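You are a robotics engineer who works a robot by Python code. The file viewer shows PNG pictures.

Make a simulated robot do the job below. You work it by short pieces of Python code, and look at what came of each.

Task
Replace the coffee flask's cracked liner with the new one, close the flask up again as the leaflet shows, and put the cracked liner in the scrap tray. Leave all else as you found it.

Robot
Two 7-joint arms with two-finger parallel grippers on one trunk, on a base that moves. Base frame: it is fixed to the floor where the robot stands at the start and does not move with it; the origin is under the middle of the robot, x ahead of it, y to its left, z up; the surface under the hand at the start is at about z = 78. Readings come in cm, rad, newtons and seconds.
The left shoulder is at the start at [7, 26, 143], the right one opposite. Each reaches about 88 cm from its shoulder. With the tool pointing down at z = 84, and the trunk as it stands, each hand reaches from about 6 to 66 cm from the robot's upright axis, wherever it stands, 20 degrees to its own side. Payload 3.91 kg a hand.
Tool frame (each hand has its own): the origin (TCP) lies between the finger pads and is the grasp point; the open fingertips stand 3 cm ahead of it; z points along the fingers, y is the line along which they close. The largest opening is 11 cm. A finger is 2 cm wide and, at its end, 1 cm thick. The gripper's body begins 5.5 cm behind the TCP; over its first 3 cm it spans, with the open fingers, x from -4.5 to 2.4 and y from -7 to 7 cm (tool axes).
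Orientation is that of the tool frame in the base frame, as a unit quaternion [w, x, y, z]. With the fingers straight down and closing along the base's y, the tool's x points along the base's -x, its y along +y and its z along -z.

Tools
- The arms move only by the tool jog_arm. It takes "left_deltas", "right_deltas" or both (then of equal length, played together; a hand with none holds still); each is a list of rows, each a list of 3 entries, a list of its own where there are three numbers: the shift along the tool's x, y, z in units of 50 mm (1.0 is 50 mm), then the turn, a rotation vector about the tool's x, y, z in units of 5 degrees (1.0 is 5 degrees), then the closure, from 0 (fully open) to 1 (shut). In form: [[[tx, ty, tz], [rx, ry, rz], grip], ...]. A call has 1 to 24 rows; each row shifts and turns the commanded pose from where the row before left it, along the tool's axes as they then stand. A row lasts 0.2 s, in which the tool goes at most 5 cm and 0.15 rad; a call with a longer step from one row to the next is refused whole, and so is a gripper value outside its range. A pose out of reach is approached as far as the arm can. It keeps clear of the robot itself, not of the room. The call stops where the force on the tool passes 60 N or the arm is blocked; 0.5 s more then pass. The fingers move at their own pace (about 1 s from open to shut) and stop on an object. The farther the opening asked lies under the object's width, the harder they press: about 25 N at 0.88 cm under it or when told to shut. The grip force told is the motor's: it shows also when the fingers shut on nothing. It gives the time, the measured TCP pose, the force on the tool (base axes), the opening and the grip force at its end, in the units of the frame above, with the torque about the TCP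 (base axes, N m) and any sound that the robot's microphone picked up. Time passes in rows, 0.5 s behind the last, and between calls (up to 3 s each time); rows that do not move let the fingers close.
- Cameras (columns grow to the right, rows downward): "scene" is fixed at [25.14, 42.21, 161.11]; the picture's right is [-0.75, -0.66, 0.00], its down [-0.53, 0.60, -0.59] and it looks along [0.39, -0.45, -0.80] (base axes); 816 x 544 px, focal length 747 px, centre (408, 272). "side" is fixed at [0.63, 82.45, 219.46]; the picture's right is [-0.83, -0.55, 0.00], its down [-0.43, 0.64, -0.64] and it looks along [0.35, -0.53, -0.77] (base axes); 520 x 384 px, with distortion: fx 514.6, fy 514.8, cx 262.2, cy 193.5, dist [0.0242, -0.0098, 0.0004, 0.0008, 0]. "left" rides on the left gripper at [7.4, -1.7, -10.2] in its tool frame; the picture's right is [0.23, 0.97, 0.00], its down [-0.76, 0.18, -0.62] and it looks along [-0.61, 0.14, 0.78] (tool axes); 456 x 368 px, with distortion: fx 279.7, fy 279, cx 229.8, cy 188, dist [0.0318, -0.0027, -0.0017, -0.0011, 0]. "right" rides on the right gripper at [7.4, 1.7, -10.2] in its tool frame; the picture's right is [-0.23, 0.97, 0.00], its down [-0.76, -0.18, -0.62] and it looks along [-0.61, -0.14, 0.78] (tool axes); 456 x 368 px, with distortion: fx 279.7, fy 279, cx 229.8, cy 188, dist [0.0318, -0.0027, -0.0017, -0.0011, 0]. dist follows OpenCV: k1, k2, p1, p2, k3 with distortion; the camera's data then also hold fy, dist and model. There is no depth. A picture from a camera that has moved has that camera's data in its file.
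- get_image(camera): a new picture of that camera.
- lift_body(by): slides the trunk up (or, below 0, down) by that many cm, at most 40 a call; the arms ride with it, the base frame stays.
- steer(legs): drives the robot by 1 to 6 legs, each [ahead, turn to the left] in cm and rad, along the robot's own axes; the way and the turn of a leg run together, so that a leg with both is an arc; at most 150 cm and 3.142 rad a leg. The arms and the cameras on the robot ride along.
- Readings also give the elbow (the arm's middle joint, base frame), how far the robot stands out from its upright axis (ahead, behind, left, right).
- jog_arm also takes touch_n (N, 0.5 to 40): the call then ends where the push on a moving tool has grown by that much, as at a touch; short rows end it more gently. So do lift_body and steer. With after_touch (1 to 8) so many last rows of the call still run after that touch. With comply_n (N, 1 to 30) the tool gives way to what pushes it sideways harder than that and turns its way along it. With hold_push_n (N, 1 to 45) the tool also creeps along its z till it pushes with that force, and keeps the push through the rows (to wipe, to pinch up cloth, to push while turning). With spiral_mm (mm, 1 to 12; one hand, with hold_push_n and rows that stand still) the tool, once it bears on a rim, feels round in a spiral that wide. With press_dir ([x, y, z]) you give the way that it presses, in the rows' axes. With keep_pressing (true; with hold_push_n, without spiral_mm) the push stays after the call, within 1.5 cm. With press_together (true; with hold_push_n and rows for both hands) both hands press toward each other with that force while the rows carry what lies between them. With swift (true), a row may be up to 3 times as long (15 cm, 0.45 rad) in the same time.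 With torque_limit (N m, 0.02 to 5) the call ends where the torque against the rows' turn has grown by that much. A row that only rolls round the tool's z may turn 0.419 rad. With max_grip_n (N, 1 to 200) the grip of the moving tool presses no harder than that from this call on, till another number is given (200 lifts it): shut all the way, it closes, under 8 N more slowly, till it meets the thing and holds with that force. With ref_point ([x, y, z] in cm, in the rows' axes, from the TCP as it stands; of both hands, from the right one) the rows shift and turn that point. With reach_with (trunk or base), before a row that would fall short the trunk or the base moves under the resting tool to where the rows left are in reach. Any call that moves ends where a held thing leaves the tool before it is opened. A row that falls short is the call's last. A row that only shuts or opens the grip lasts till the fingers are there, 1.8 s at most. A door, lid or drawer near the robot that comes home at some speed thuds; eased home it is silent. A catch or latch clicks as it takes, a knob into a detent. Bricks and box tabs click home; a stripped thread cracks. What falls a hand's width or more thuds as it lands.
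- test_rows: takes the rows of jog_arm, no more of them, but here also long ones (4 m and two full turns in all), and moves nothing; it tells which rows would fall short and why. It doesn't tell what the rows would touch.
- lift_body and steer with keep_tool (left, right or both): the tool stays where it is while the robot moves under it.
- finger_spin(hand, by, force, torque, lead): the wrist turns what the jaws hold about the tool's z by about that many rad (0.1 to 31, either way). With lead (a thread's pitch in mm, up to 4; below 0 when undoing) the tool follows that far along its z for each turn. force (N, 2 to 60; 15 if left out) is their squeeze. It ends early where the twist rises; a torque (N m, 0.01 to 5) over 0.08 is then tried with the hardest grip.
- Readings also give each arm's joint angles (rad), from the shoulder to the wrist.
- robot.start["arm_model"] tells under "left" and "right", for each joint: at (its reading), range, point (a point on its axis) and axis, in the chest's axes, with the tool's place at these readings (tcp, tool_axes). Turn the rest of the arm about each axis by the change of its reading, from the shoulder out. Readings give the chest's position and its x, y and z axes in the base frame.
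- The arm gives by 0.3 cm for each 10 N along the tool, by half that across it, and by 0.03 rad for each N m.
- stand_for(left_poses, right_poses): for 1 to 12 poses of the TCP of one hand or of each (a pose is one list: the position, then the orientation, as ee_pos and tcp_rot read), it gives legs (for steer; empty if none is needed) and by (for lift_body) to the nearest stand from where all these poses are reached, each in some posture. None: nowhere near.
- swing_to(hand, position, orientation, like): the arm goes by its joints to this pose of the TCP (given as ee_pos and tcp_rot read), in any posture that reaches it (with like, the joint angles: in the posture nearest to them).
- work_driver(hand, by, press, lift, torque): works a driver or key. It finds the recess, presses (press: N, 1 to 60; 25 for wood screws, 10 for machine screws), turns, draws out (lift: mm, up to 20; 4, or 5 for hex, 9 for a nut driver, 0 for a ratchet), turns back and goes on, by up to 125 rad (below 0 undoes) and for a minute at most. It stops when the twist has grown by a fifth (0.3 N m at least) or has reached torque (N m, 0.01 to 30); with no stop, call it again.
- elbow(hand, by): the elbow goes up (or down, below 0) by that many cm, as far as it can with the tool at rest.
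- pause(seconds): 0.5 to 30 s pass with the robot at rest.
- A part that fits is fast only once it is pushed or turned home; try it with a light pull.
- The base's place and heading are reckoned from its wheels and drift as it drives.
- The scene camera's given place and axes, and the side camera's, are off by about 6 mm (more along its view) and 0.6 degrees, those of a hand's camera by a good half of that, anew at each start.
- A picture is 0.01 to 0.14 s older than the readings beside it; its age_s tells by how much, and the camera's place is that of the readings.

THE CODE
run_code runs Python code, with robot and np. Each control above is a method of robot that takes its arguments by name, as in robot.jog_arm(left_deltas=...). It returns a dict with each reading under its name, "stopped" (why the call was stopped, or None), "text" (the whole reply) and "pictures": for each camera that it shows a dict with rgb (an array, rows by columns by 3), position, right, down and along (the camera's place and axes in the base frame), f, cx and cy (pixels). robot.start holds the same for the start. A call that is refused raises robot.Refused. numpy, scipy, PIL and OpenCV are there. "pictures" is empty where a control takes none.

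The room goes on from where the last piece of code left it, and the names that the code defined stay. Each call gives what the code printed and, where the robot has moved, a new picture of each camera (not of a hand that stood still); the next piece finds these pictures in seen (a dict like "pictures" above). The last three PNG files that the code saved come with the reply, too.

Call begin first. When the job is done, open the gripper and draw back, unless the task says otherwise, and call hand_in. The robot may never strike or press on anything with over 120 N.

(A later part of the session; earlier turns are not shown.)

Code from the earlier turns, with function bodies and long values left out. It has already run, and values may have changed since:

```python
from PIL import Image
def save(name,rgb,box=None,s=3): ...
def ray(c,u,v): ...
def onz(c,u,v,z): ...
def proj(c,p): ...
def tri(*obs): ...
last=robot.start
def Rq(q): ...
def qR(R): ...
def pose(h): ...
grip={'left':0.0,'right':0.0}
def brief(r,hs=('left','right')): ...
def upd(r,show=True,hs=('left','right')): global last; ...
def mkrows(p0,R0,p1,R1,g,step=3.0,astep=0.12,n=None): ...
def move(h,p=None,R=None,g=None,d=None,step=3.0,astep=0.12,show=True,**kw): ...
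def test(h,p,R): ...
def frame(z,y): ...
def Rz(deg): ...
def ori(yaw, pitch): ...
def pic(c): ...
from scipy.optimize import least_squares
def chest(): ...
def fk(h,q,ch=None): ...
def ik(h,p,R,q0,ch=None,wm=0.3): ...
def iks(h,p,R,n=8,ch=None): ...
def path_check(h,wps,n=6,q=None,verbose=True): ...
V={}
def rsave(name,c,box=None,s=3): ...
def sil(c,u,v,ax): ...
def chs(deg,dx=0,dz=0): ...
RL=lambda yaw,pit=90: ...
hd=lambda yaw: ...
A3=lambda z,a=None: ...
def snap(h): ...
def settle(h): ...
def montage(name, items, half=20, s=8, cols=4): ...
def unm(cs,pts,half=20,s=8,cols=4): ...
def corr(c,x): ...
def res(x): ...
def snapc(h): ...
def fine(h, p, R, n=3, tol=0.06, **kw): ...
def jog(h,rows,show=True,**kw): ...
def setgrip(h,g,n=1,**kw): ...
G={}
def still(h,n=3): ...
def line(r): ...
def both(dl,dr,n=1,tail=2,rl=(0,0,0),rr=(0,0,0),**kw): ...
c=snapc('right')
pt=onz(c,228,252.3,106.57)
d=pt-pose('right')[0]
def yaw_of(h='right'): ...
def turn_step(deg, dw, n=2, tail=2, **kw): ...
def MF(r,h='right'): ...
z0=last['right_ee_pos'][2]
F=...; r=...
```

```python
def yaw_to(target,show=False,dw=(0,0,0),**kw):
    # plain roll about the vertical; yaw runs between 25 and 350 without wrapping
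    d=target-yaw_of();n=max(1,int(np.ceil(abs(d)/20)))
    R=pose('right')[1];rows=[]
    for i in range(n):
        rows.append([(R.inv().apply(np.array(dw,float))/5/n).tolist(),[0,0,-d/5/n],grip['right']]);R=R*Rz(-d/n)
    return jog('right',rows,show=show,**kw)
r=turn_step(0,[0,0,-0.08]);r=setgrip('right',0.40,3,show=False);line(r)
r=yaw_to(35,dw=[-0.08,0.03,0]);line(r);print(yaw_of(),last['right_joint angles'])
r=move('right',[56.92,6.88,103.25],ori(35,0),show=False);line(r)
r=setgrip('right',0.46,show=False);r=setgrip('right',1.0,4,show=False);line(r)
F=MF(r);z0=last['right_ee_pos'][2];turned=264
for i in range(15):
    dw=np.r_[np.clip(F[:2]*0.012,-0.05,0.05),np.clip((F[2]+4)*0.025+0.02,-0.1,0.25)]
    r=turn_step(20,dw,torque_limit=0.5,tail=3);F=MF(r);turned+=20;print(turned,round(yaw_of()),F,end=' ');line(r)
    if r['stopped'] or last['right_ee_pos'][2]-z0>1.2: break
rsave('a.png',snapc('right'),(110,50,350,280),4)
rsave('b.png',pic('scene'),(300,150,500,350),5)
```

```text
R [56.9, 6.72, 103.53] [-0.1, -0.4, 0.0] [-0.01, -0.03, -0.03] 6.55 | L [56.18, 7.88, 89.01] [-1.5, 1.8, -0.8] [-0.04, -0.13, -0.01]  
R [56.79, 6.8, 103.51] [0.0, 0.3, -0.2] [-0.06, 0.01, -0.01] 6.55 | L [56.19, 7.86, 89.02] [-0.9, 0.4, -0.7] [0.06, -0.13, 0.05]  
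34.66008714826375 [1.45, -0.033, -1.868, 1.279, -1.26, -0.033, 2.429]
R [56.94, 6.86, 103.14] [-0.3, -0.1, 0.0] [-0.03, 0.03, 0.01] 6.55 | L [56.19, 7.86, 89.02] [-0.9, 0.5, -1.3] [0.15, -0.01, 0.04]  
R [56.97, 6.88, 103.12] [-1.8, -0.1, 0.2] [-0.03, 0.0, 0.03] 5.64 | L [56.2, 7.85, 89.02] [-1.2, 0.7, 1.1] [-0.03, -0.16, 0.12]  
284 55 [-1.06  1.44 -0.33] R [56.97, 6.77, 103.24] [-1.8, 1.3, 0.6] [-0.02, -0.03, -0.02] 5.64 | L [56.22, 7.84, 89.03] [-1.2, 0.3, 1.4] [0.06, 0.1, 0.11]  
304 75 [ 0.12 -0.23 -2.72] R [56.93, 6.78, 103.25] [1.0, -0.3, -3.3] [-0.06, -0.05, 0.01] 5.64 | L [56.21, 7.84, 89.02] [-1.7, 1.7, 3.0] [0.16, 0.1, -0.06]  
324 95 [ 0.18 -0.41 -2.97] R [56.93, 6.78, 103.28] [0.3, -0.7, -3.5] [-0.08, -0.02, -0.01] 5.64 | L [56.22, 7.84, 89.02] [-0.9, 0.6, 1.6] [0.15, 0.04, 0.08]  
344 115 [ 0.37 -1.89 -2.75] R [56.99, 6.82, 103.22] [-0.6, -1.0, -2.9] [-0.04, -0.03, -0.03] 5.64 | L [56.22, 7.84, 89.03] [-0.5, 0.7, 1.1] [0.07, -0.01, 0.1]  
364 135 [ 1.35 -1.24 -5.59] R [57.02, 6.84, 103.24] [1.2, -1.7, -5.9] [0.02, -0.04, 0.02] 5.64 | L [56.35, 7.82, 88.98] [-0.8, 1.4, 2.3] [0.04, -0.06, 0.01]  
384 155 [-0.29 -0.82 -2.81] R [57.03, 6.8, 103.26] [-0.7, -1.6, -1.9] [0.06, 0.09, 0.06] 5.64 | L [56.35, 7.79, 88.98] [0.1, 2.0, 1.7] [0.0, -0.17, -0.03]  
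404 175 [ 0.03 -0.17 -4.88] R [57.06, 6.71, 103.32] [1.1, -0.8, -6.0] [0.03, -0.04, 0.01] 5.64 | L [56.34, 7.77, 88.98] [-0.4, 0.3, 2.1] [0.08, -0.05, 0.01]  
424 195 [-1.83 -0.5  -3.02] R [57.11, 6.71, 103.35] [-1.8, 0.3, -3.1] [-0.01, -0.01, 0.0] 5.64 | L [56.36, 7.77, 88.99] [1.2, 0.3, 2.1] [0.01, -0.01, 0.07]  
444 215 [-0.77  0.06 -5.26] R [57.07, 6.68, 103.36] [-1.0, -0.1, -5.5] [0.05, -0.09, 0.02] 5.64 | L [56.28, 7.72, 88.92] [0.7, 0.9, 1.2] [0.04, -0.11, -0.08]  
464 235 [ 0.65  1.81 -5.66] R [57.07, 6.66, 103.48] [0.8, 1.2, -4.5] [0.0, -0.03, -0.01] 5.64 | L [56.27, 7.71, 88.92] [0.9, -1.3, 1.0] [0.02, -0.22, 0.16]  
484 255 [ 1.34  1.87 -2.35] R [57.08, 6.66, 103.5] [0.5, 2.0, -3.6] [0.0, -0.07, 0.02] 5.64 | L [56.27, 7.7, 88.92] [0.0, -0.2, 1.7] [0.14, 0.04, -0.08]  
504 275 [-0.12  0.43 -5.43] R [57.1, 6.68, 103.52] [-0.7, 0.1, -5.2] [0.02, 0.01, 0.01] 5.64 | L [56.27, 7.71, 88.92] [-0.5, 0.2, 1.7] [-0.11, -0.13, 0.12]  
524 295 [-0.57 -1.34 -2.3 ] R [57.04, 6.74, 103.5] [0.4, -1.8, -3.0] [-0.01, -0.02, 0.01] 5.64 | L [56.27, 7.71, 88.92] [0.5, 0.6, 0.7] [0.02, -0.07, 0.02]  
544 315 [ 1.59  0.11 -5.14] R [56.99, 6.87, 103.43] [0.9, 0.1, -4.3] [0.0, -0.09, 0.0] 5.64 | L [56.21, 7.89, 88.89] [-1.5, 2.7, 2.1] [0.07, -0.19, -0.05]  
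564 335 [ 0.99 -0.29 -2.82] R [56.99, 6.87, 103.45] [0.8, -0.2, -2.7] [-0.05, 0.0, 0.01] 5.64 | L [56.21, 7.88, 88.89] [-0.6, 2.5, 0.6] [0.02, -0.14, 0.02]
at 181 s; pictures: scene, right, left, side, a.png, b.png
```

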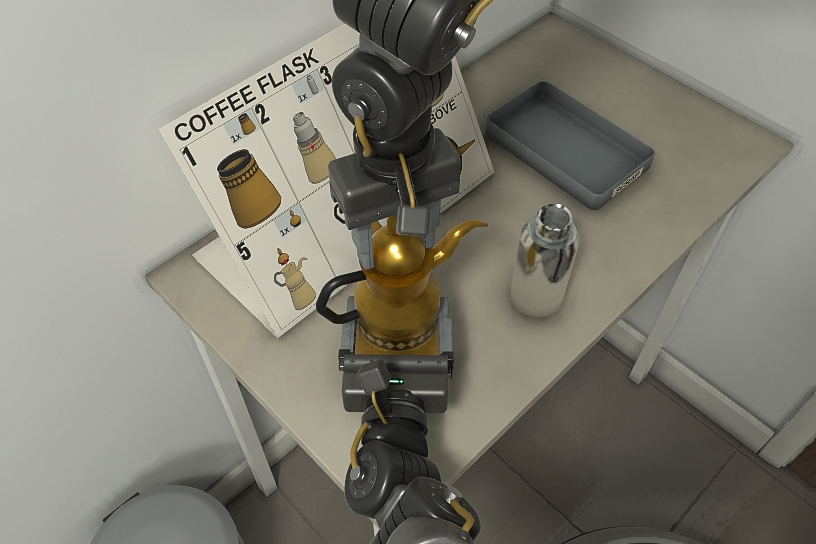

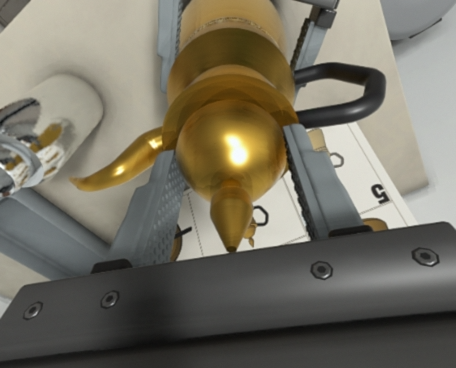

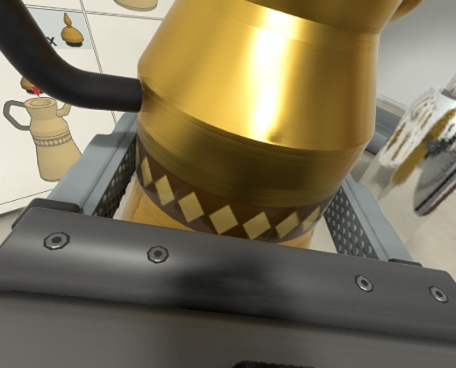

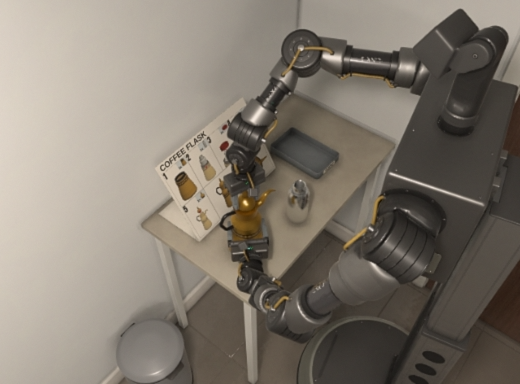

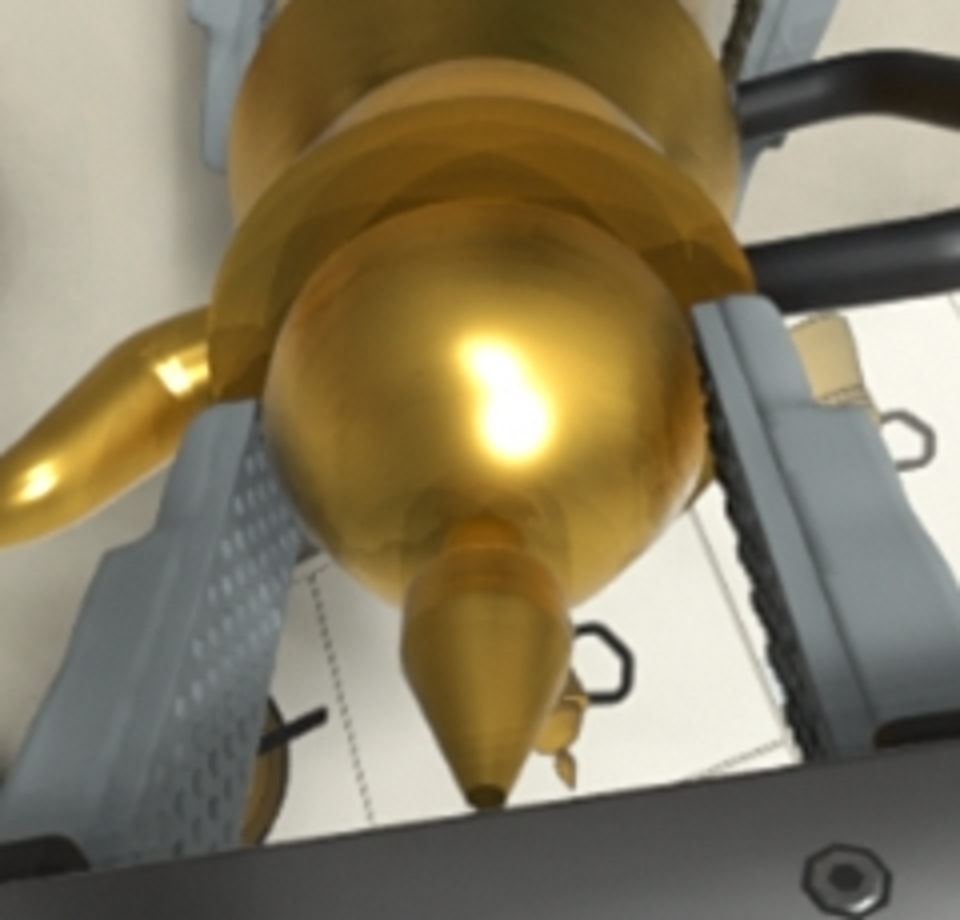

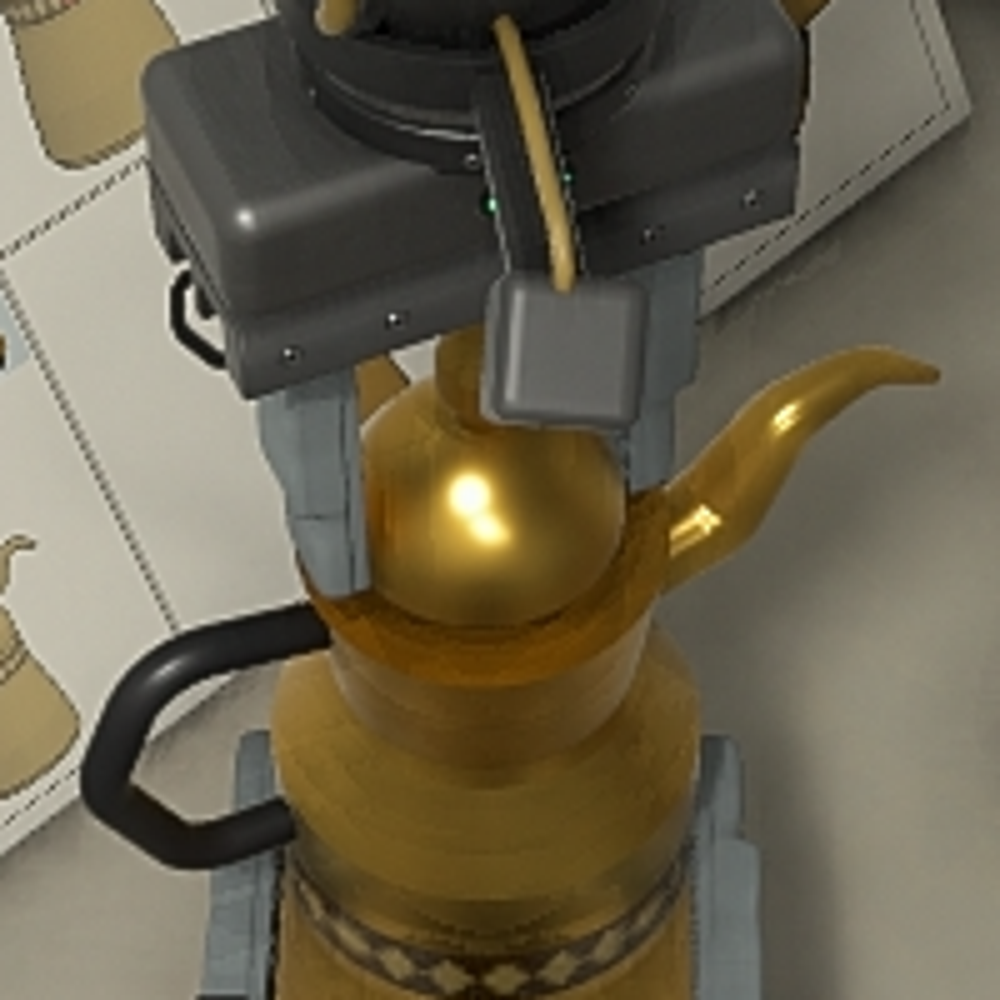

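```python
def unscrew(n,turned,pull=4,rise=1.0):
    F=np.zeros(3);z0=last['right_ee_pos'][2]
    for i in range(n):
        dw=np.r_[np.clip(F[:2]*0.012,-0.05,0.05),np.clip((F[2]+pull)*0.025+0.02,-0.1,0.25)]
        r=turn_step(20,dw,torque_limit=0.5,tail=3);F=MF(r);turned+=20
        print(turned,round(yaw_of()),last['right_ee_pos'],F,last['right_torque'],last['right_opening'],r['stopped'] or '',[l for l in r['text'].split('\n') if 'sound' in l.lower()] or '')
        if r['stopped'] or last['right_ee_pos'][2]-z0>rise: break
    return turned
r=turn_step(0,[0,0,-0.08]);r=setgrip('right',0.40,3,show=False)
r=yaw_to(35);r=move('right',[57.02,6.8,103.35],ori(35,0),show=False);line(r)
r=setgrip('right',0.46,show=False);r=setgrip('right',1.0,4,show=False);line(r)
turned=unscrew(15,turned)
rsave('a.png',snapc('right'),(110,50,350,280),4)
rsave('b.png',pic('scene'),(300,150,500,350),5)
```

```text
R [57.05, 6.94, 103.49] [-0.5, 0.0, -1.0] [-0.01, 0.0, 0.02] 6.62 | L [56.2, 7.85, 88.9] [0.9, 1.7, 0.4] [0.03, -0.1, 0.06]  
R [57.09, 6.86, 103.29] [-0.5, -0.3, 0.1] [0.03, 0.02, 0.0] 5.66 | L [56.2, 7.85, 88.9] [0.8, 1.5, -0.4] [0.1, -0.02, -0.05]  
584 55 [57.1, 6.86, 103.32] [-0.61 -1.08 -1.41] [0.02, -0.01, 0.02] 5.66  
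604 75 [57.05, 6.86, 103.34] [ 1.8   1.24 -2.69] [0.05, -0.05, 0.06] 5.66  
624 95 [57.05, 6.98, 103.44] [-0.68 -0.5  -5.12] [-0.01, -0.02, 0.0] 5.66  
644 115 [57.02, 6.97, 103.46] [-0.9  -1.2  -2.29] [0.02, -0.02, -0.01] 5.66  
664 135 [57.02, 6.95, 103.48] [-0.48 -0.92 -4.94] [0.05, 0.0, 0.03] 5.66  
684 155 [56.98, 6.88, 103.63] [-0.43 -0.54 -4.71] [-0.02, -0.08, -0.04] 5.66  
704 175 [56.96, 6.86, 103.65] [-0.13 -1.52 -5.5 ] [-0.02, 0.0, 0.02] 5.66  
724 195 [56.97, 6.85, 103.62] [ 0.1  -0.83 -0.65] [-0.04, 0.01, 0.01] 5.66  
744 215 [56.99, 6.86, 103.57] [ 0.38  0.02 -0.37] [-0.03, 0.01, 0.02] 5.66  
764 235 [56.92, 6.94, 103.8] [ 0.06  0.21 -0.68] [-0.01, 0.03, 0.05] 5.66  
784 255 [56.82, 6.84, 104.04] [-0.23 -0.02 -0.61] [-0.01, 0.04, -0.03] 5.66  
804 275 [56.93, 6.82, 104.14] [-0.13  0.05 -0.63] [-0.02, 0.01, -0.02] 5.66  
824 295 [56.89, 6.85, 104.22] [-0.06 -0.12 -1.11] [0.03, 0.0, -0.02] 5.66  
844 315 [56.8, 6.89, 104.4] [ 0.1  -0.52 -0.54] [-0.01, 0.01, 0.01] 5.66
at 205 s; pictures: scene, right, left, side, a.png, b.png
```

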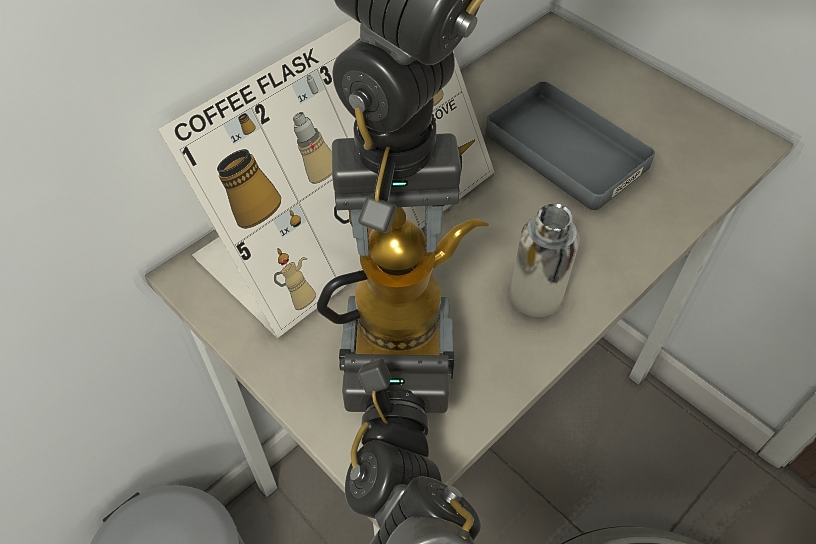

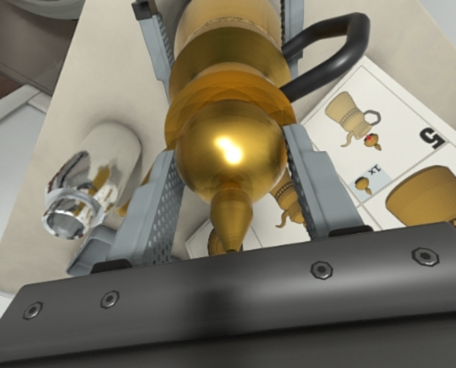

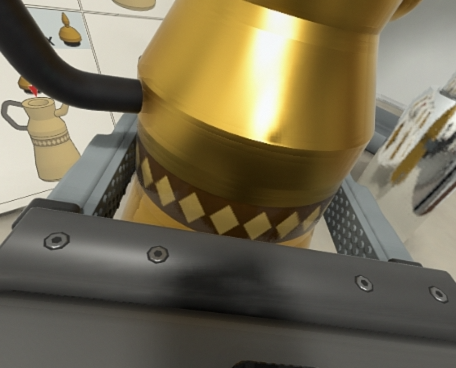

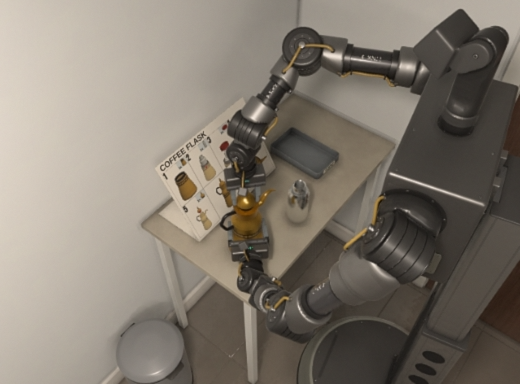

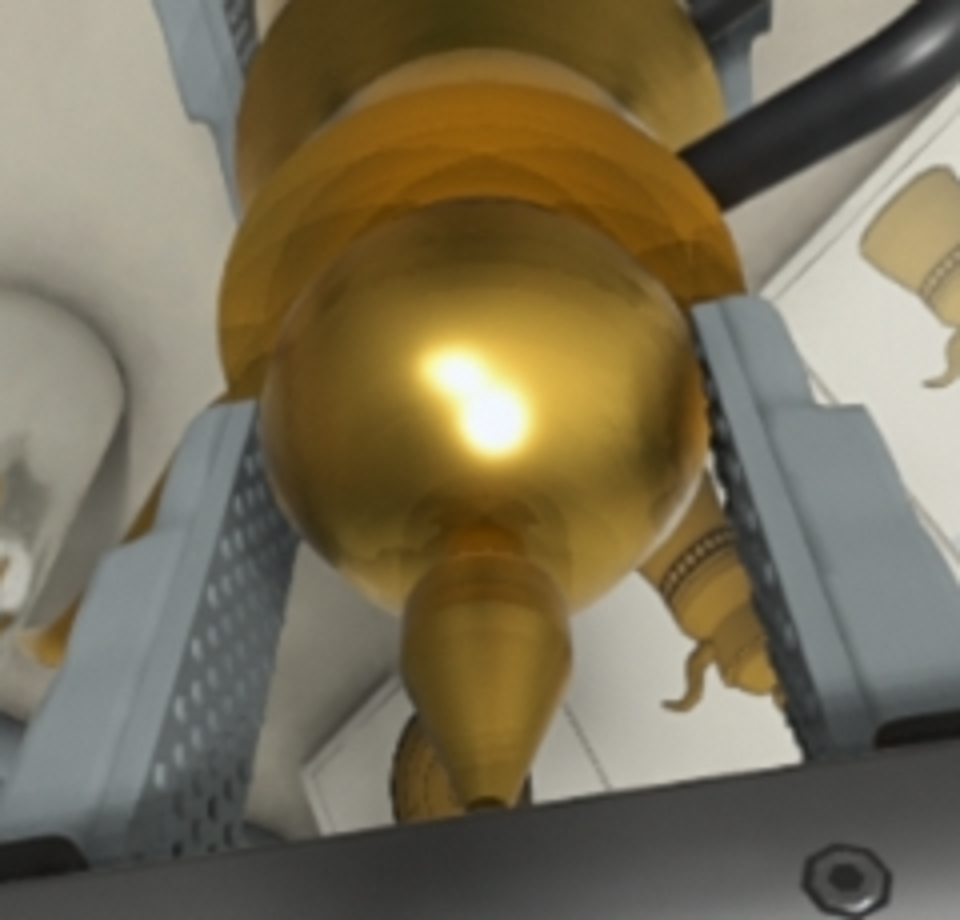

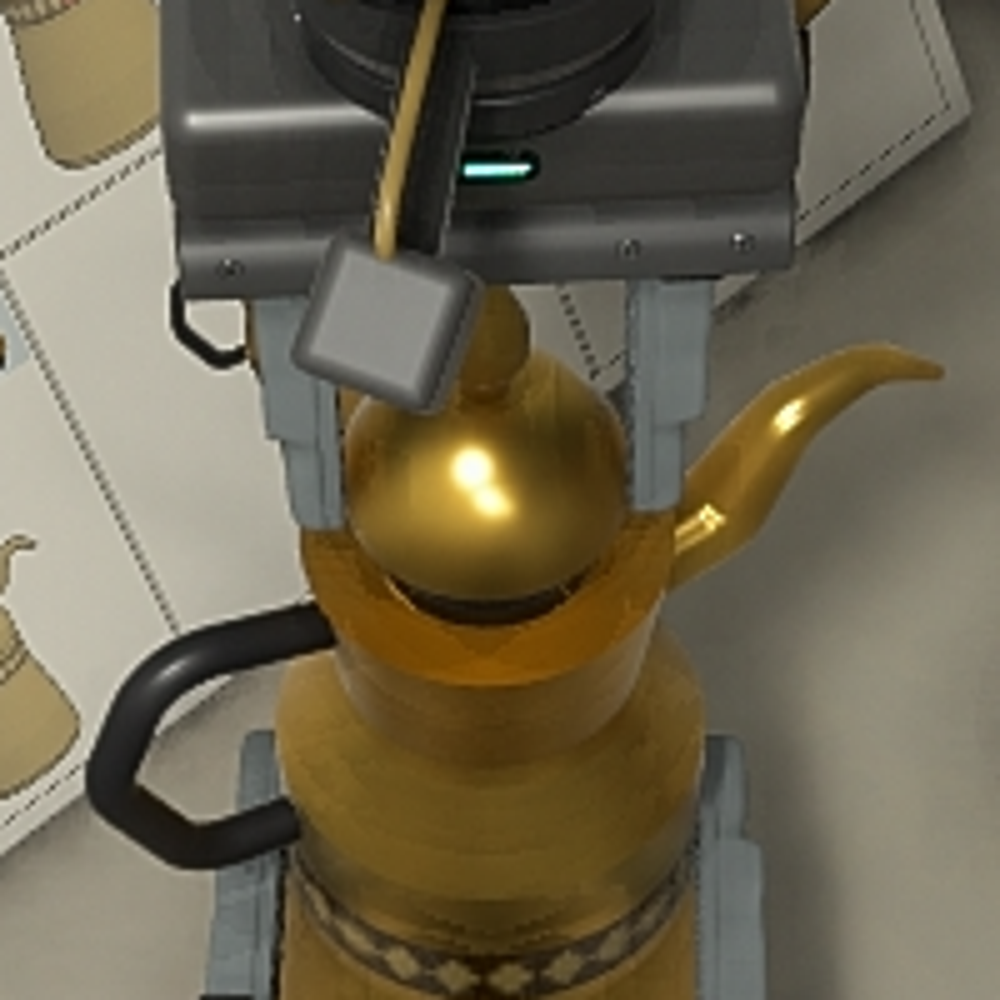

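```python
r=move('right',d=[0,0,3],step=0.5,touch_n=5,show=False);line(r)
r=move('right',d=[0,0,4],step=1.5,show=False)
r=yaw_to(200);r=yaw_to(90);line(r)
V['stopper_in_hand']=snapc('right')
rsave('b.png',pic('scene'),(300,130,500,330),5)
r=move('right',[62,-10,111],ori(90,0),step=2,show=False)
r=move('right',[61.5,-23,100],ori(90,0),step=2,show=False)
r=move('right',[61.5,-23,86],ori(90,0),step=2,touch_n=4);print(last['right_elbow'])
```

```text
R [56.92, 6.83, 107.36] [0.2, -0.7, -1.0] [-0.03, 0.02, -0.01] 5.66 | L [56.16, 7.75, 88.89] [-2.3, 0.7, 1.0] [-0.01, -0.07, -0.18]  
R [56.91, 7.03, 111.26] [1.0, -0.7, -0.8] [-0.04, 0.03, -0.02] 5.66 | L [56.16, 7.74, 88.9] [-2.3, 0.3, 1.0] [0.01, -0.1, 0.2]  
t 221.8 stopped: None
  right pos [61.48, -23.15, 86.03] z [-0.004, 0.001, -1.0] y [-1.0, -0.003, 0.004] F [0.5, -0.4, 0.5] T [0.01, 0.02, -0.02] open 5.66 gf 25.4
   | right joints allow a turn about the tool's z of: [6.283, -4.014]
[49.31, -34.26, 129.51]
at 222 s; pictures: scene, right, side, b.png
```

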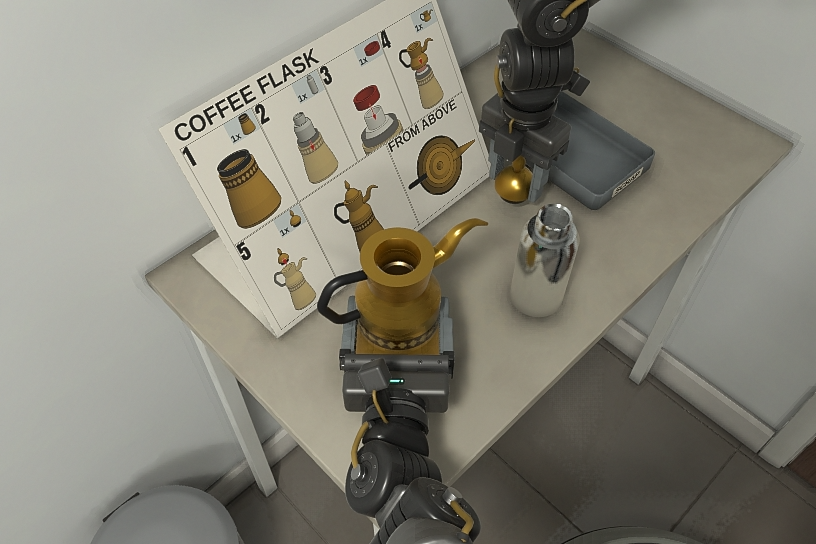

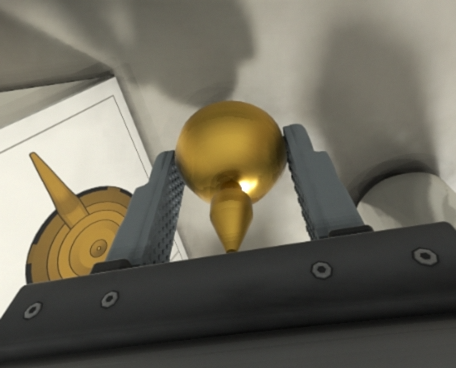

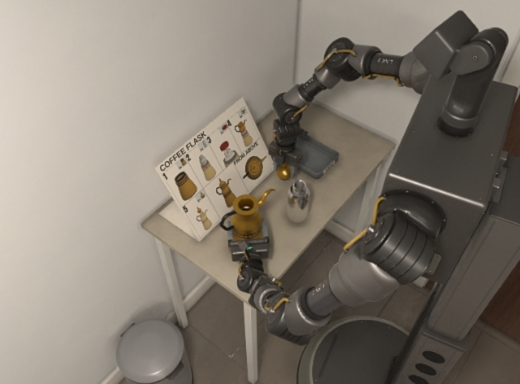

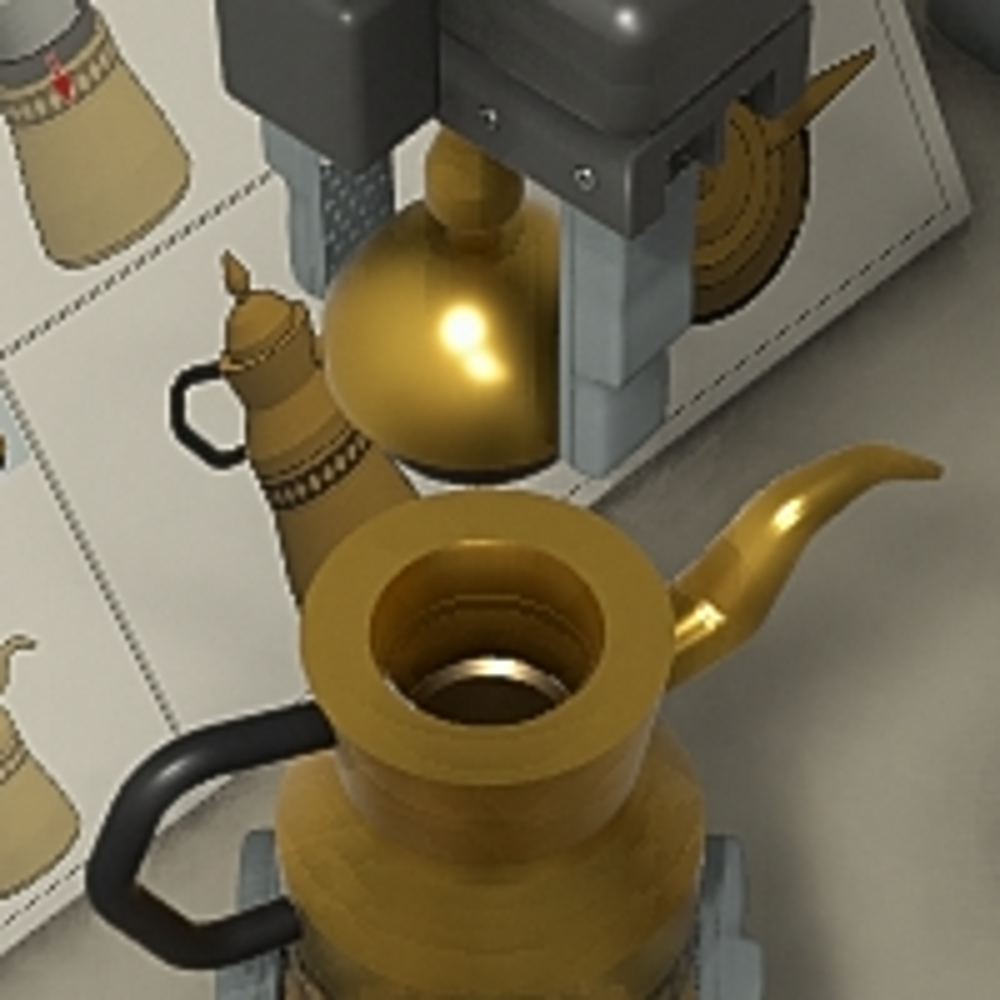

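```python
r=move('right',d=[0,0,-2],step=0.5,touch_n=3,show=False);line(r)
r=move('right',d=[0,0,-3.5],step=0.15,touch_n=2.5,show=False);r=still('right');line(r)
G['stopper_park']=pose('right')
if r['right_ee_pos'][2]<83.8:
    r=setgrip('right',0.45,2,show=False);r=setgrip('right',0.36,2,show=False);line(r)
    V['stopper_park']=snapc('right')
    r=move('right',d=[0,0,8],step=1.5)
```

```text
R [61.52, -22.91, 84.02] [-0.1, 0.6, -0.1] [-0.02, 0.01, -0.01] 5.66 | L [56.17, 7.74, 88.9] [-1.6, 0.7, 1.7] [-0.14, -0.13, 0.14]  
t 226.2 stopped: stopped in row 13 (right hand): the force on the tool changed by as much as was asked; the commanded pose now lies on the row's line, as far along as the tool got
  right pos [61.5, -23.02, 82.6] z [-0.004, 0.001, -1.0] y [-1.0, -0.003, 0.004] F [-0.4, 0.0, 0.5] T [-0.02, -0.02, 0.0] open 5.66 gf 24.9
   | right joints allow a turn about the tool's z of: [6.283, -4.014]
   | stopped in row 13 (right hand): the force on the tool changed by as much as was asked; the commanded pose now lies on the row's line, as far along as the tool got
R [61.51, -23.01, 82.6] [-0.8, -0.2, 0.6] [0.0, -0.05, 0.01] 5.66 | L [56.17, 7.74, 88.91] [0.3, -0.2, 0.7] [-0.09, -0.12, 0.11]  
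R [61.51, -23.02, 82.58] [0.4, 0.9, 0.4] [-0.01, 0.0, -0.03] 7.06 | L [56.17, 7.74, 88.91] [-0.9, 0.6, 2.5] [0.07, 0.08, 0.03]  
t 230.5 stopped: None
  right pos [61.66, -23.09, 90.52] z [-0.004, 0.001, -1.0] y [-1.0, -0.003, 0.004] F [-0.6, 0.1, 0.2] T [0.01, 0.01, 0.0] open 7.06 gf 0.0
   | right joints allow a turn about the tool's z of: [2.443, -4.189]
at 230 s; pictures: scene, right, side
```

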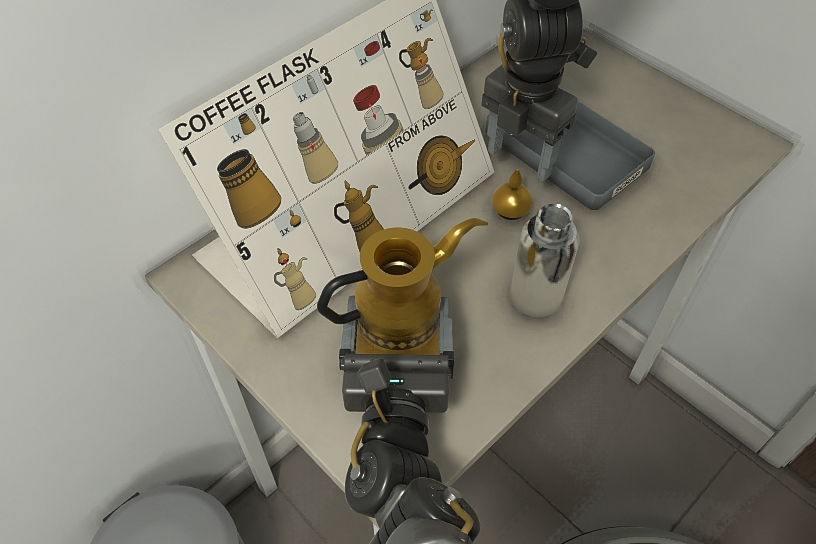

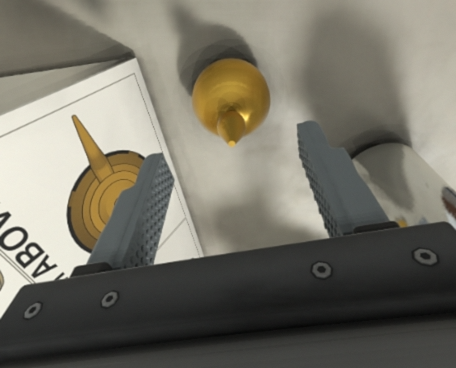

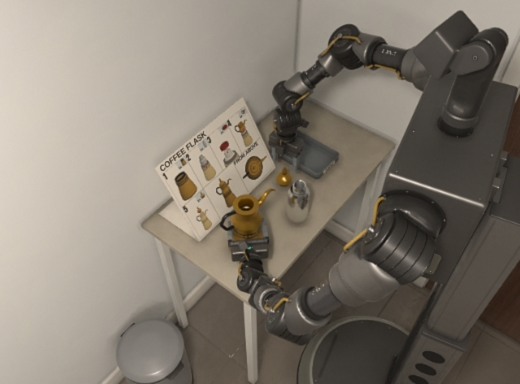

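```python
r=move('right',d=[0,0,19],show=False)
r=move('right',[57,6.9,110],ori(67,0),show=False)
r=setgrip('left',0.0,4);
pl,Rl=pose('left')
r=move('left',d=-0.8*hd(-50)+[0,0,-0.4],step=0.4)
c=V['top1']=snapc('right')
r=move('right',[57,6.9,110],ori(157,0),show=False);c2=V['top2']=snapc('right')
rsave('a.png',c,(110,0,400,230),4);rsave('b.png',c2,(110,0,400,230),4)
```

```text
t 237.1 stopped: None
  left pos [56.18, 7.65, 88.88] z [0.645, -0.764, -0.001] y [-0.764, -0.645, 0.001] F [-0.2, 0.0, 0.2] T [0.05, 0.0, -0.01] open 11.0 gf 0.0
   | left joints allow a turn about the tool's z of: [1.571, -6.283]
t 238.0 stopped: None
  left pos [55.39, 8.3, 88.48] z [0.645, -0.765, -0.005] y [-0.765, -0.645, 0.002] F [0.3, 0.0, -0.2] T [-0.03, 0.03, -0.02] open 11.0 gf 0.1
   | left joints allow a turn about the tool's z of: [1.396, -6.283]
at 241 s; pictures: scene, right, left, side, a.png, b.png
```

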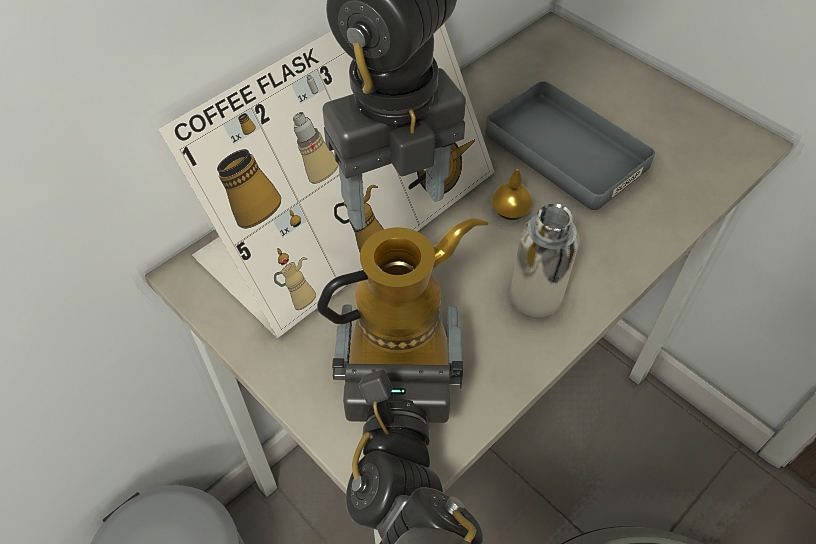

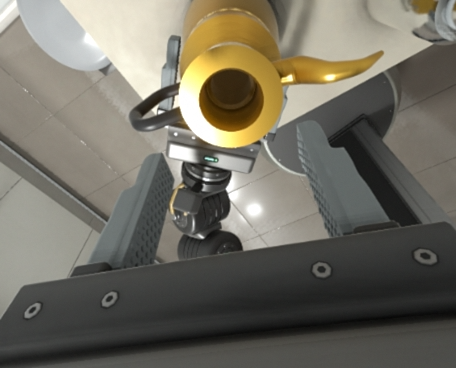

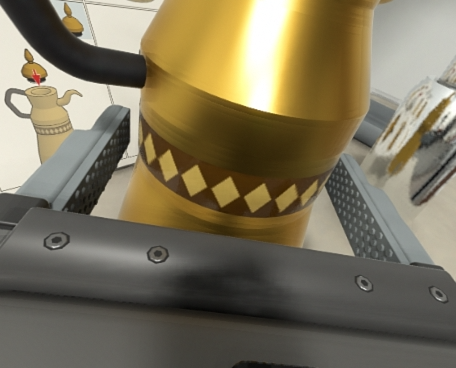

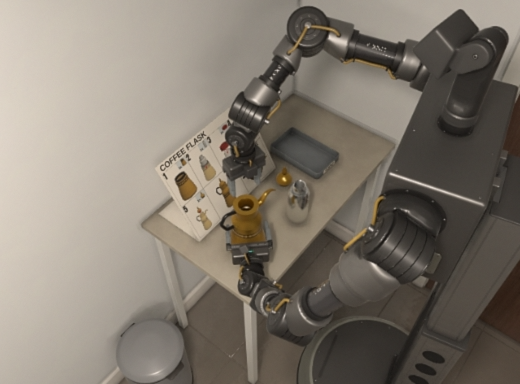

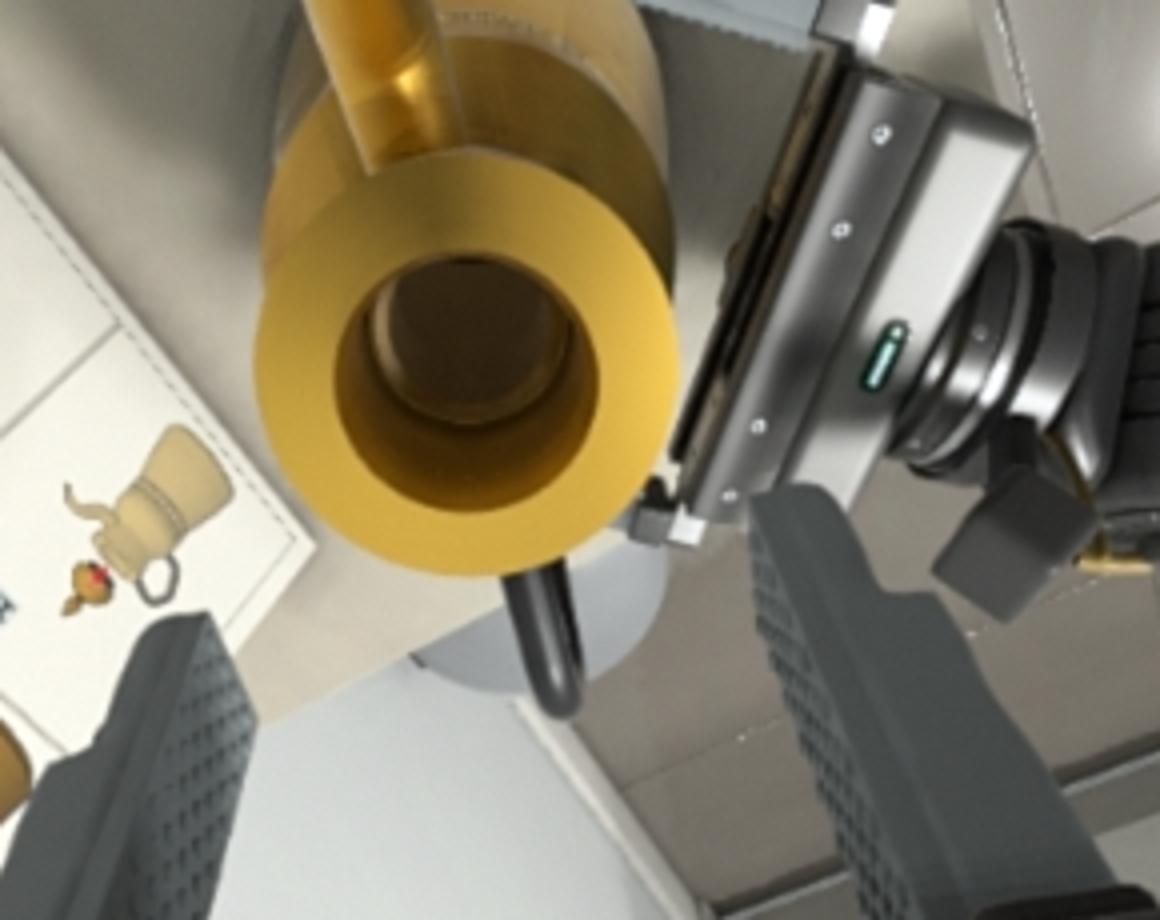

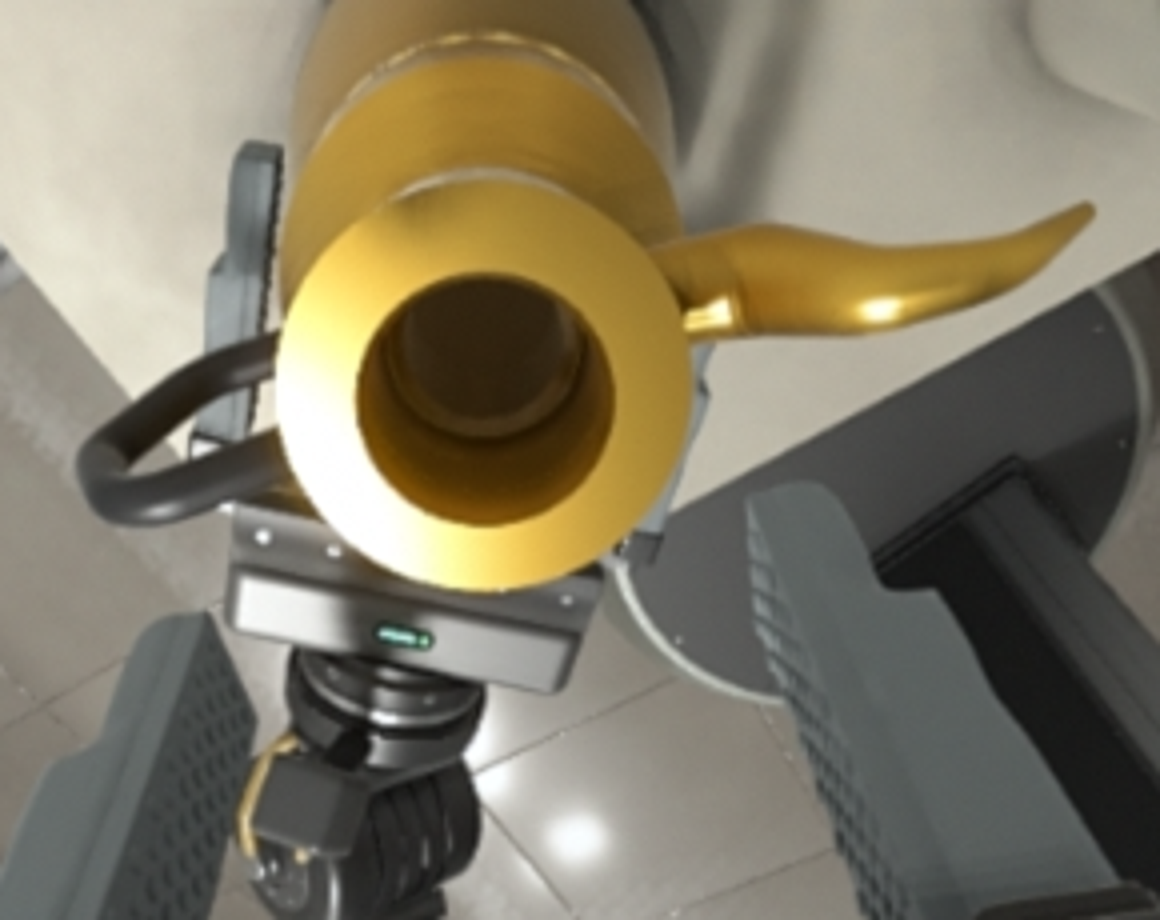

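```python
from scipy.ndimage import map_coordinates, gaussian_filter
def fitcirc(c,ctr,z,r,w=0.35,angs=None,fixr=False,sign=0,chan=None,it=2,draw=None):
    img=gaussian_filter(c['rgb'].astype(float),(0.6,0.6,0))
    if chan is not None: img=(img@np.array(chan,float))[...,None]
    angs=np.radians(np.arange(0,360,6) if angs is None else np.array(angs));ctr=np.array(ctr,float)
    for k in range(it):
        pts=[];ts=np.linspace(-w,w,57)
        for a in angs:
            e=np.array([np.cos(a),np.sin(a)]);Pw=np.c_[ctr+np.outer(r+ts,e),np.full(len(ts),z)];uv=proj(c,Pw)-0.5
            if uv.min()<1 or uv[:,0].max()>img.shape[1]-2 or uv[:,1].max()>img.shape[0]-2: continue
            I=np.stack([map_coordinates(img[...,j],[uv[:,1],uv[:,0]],order=3,prefilter=False) for j in range(img.shape[2])],1)
            g=np.gradient(I,axis=0);g=np.linalg.norm(g,axis=1) if sign==0 else sign*g.sum(1)
            j=np.argmax(g)
            if 0<j<len(ts)-1: pts.append(Pw[j,:2])
        pts=np.array(pts)
        f=lambda x:np.linalg.norm(pts-x[:2],axis=1)-(r if fixr else x[2])
        s=least_squares(f,np.r_[ctr,r],loss='cauchy',f_scale=0.03);ctr=s.x[:2];r=r if fixr else s.x[2];w=w*0.7
    print('circle',ctr,'r %.2f n %d med %.3f'%(r,len(pts),np.median(np.abs(s.fun))))
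    return ctr,r
def overlay(name,c,circs,box,s=4):
    from PIL import ImageDraw
    im=Image.fromarray(c['rgb']).crop(box);im=im.resize((im.width*s,im.height*s),Image.BICUBIC);D=ImageDraw.Draw(im)
    for ctr,z,r in circs:
        a=np.radians(np.arange(0,360,10));uv=(proj(c,np.c_[ctr[0]+r*np.cos(a),ctr[1]+r*np.sin(a),np.full(len(a),z)])-box[:2])*s
        for u,v in uv: D.ellipse((u-1.5,v-1.5,u+1.5,v+1.5),fill=(0,255,0))
    im.save(name)
for c in (V['top1'],V['top2']):
    fitcirc(c,[57,6.9],99.8,2.35);fitcirc(c,[57,6.9],99.8,3.8)
p,e=tri((V['top1'],110+1000/4,620/4),(V['top2'],110+258/4,835/4));print(p,e,np.linalg.norm(p[:2]-[57,6.9]))
p,e=tri((V['top1'],110+933/4,572/4),(V['top2'],110+270/4,762/4));print(p,e,np.linalg.norm(p[:2]-[57,6.9]))
p=onz(V['top2'],110+1090/4,207/4,98.8);print('spout',p,np.linalg.norm(p[:2]-[57,6.9]),np.degrees(np.arctan2(p[1]-6.9,p[0]-57)))
```

```text
circle [57.02  6.84] r 2.43 n 59 med 0.006
circle [57.    6.84] r 3.89 n 57 med 0.012
circle [57.04  6.94] r 2.41 n 60 med 0.002
circle [57.04  6.96] r 3.89 n 55 med 0.013
[50.63 18.95 98.12] [0.12969483093735654, 0.1296948309373482] 13.627955614907785
[51.31 18.26 96.18] [0.1373839295403531, 0.13738392954033893] 12.704759073341744
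spout [53.37 -3.46 98.8 ] 10.974125502566615 -109.30412679322609
at 241 s; pictures: none, as the robot has not moved
```

```python
FA=np.array([57.02,6.9])
move('left',d=[0.14,0.12,0],show=False)
r=setgrip('left',0.1,show=False);r=setgrip('left',1.0,4,show=False);line(r);print(last['left_opening'])
r=move('right',A3(106),ori(42,0),g=0.0,show=False)
r=move('right',A3(95.6),ori(42,0),step=1,touch_n=4,show=False);line(r)
print(last['right_joint angles'])
rsave('b.png',pic('scene'),(290,170,510,400),5)
```

```text
R [57.09, 6.65, 109.95] [0.7, -0.5, -0.3] [0.02, 0.02, 0.02] 7.06 | L [55.58, 8.34, 88.44] [-2.8, -1.2, 0.1] [0.04, -0.01, 0.02]  
9.52
R [57.01, 6.94, 95.29] [0.1, 0.0, -0.3] [-0.02, 0.0, 0.02] 10.98 | L [55.61, 8.37, 88.44] [-2.3, -0.8, 0.1] [0.03, -0.01, -0.07]  
[1.332, -0.099, -2.018, 1.089, -1.089, -0.026, 2.208]
at 252 s; pictures: scene, right, left, side, b.png
```

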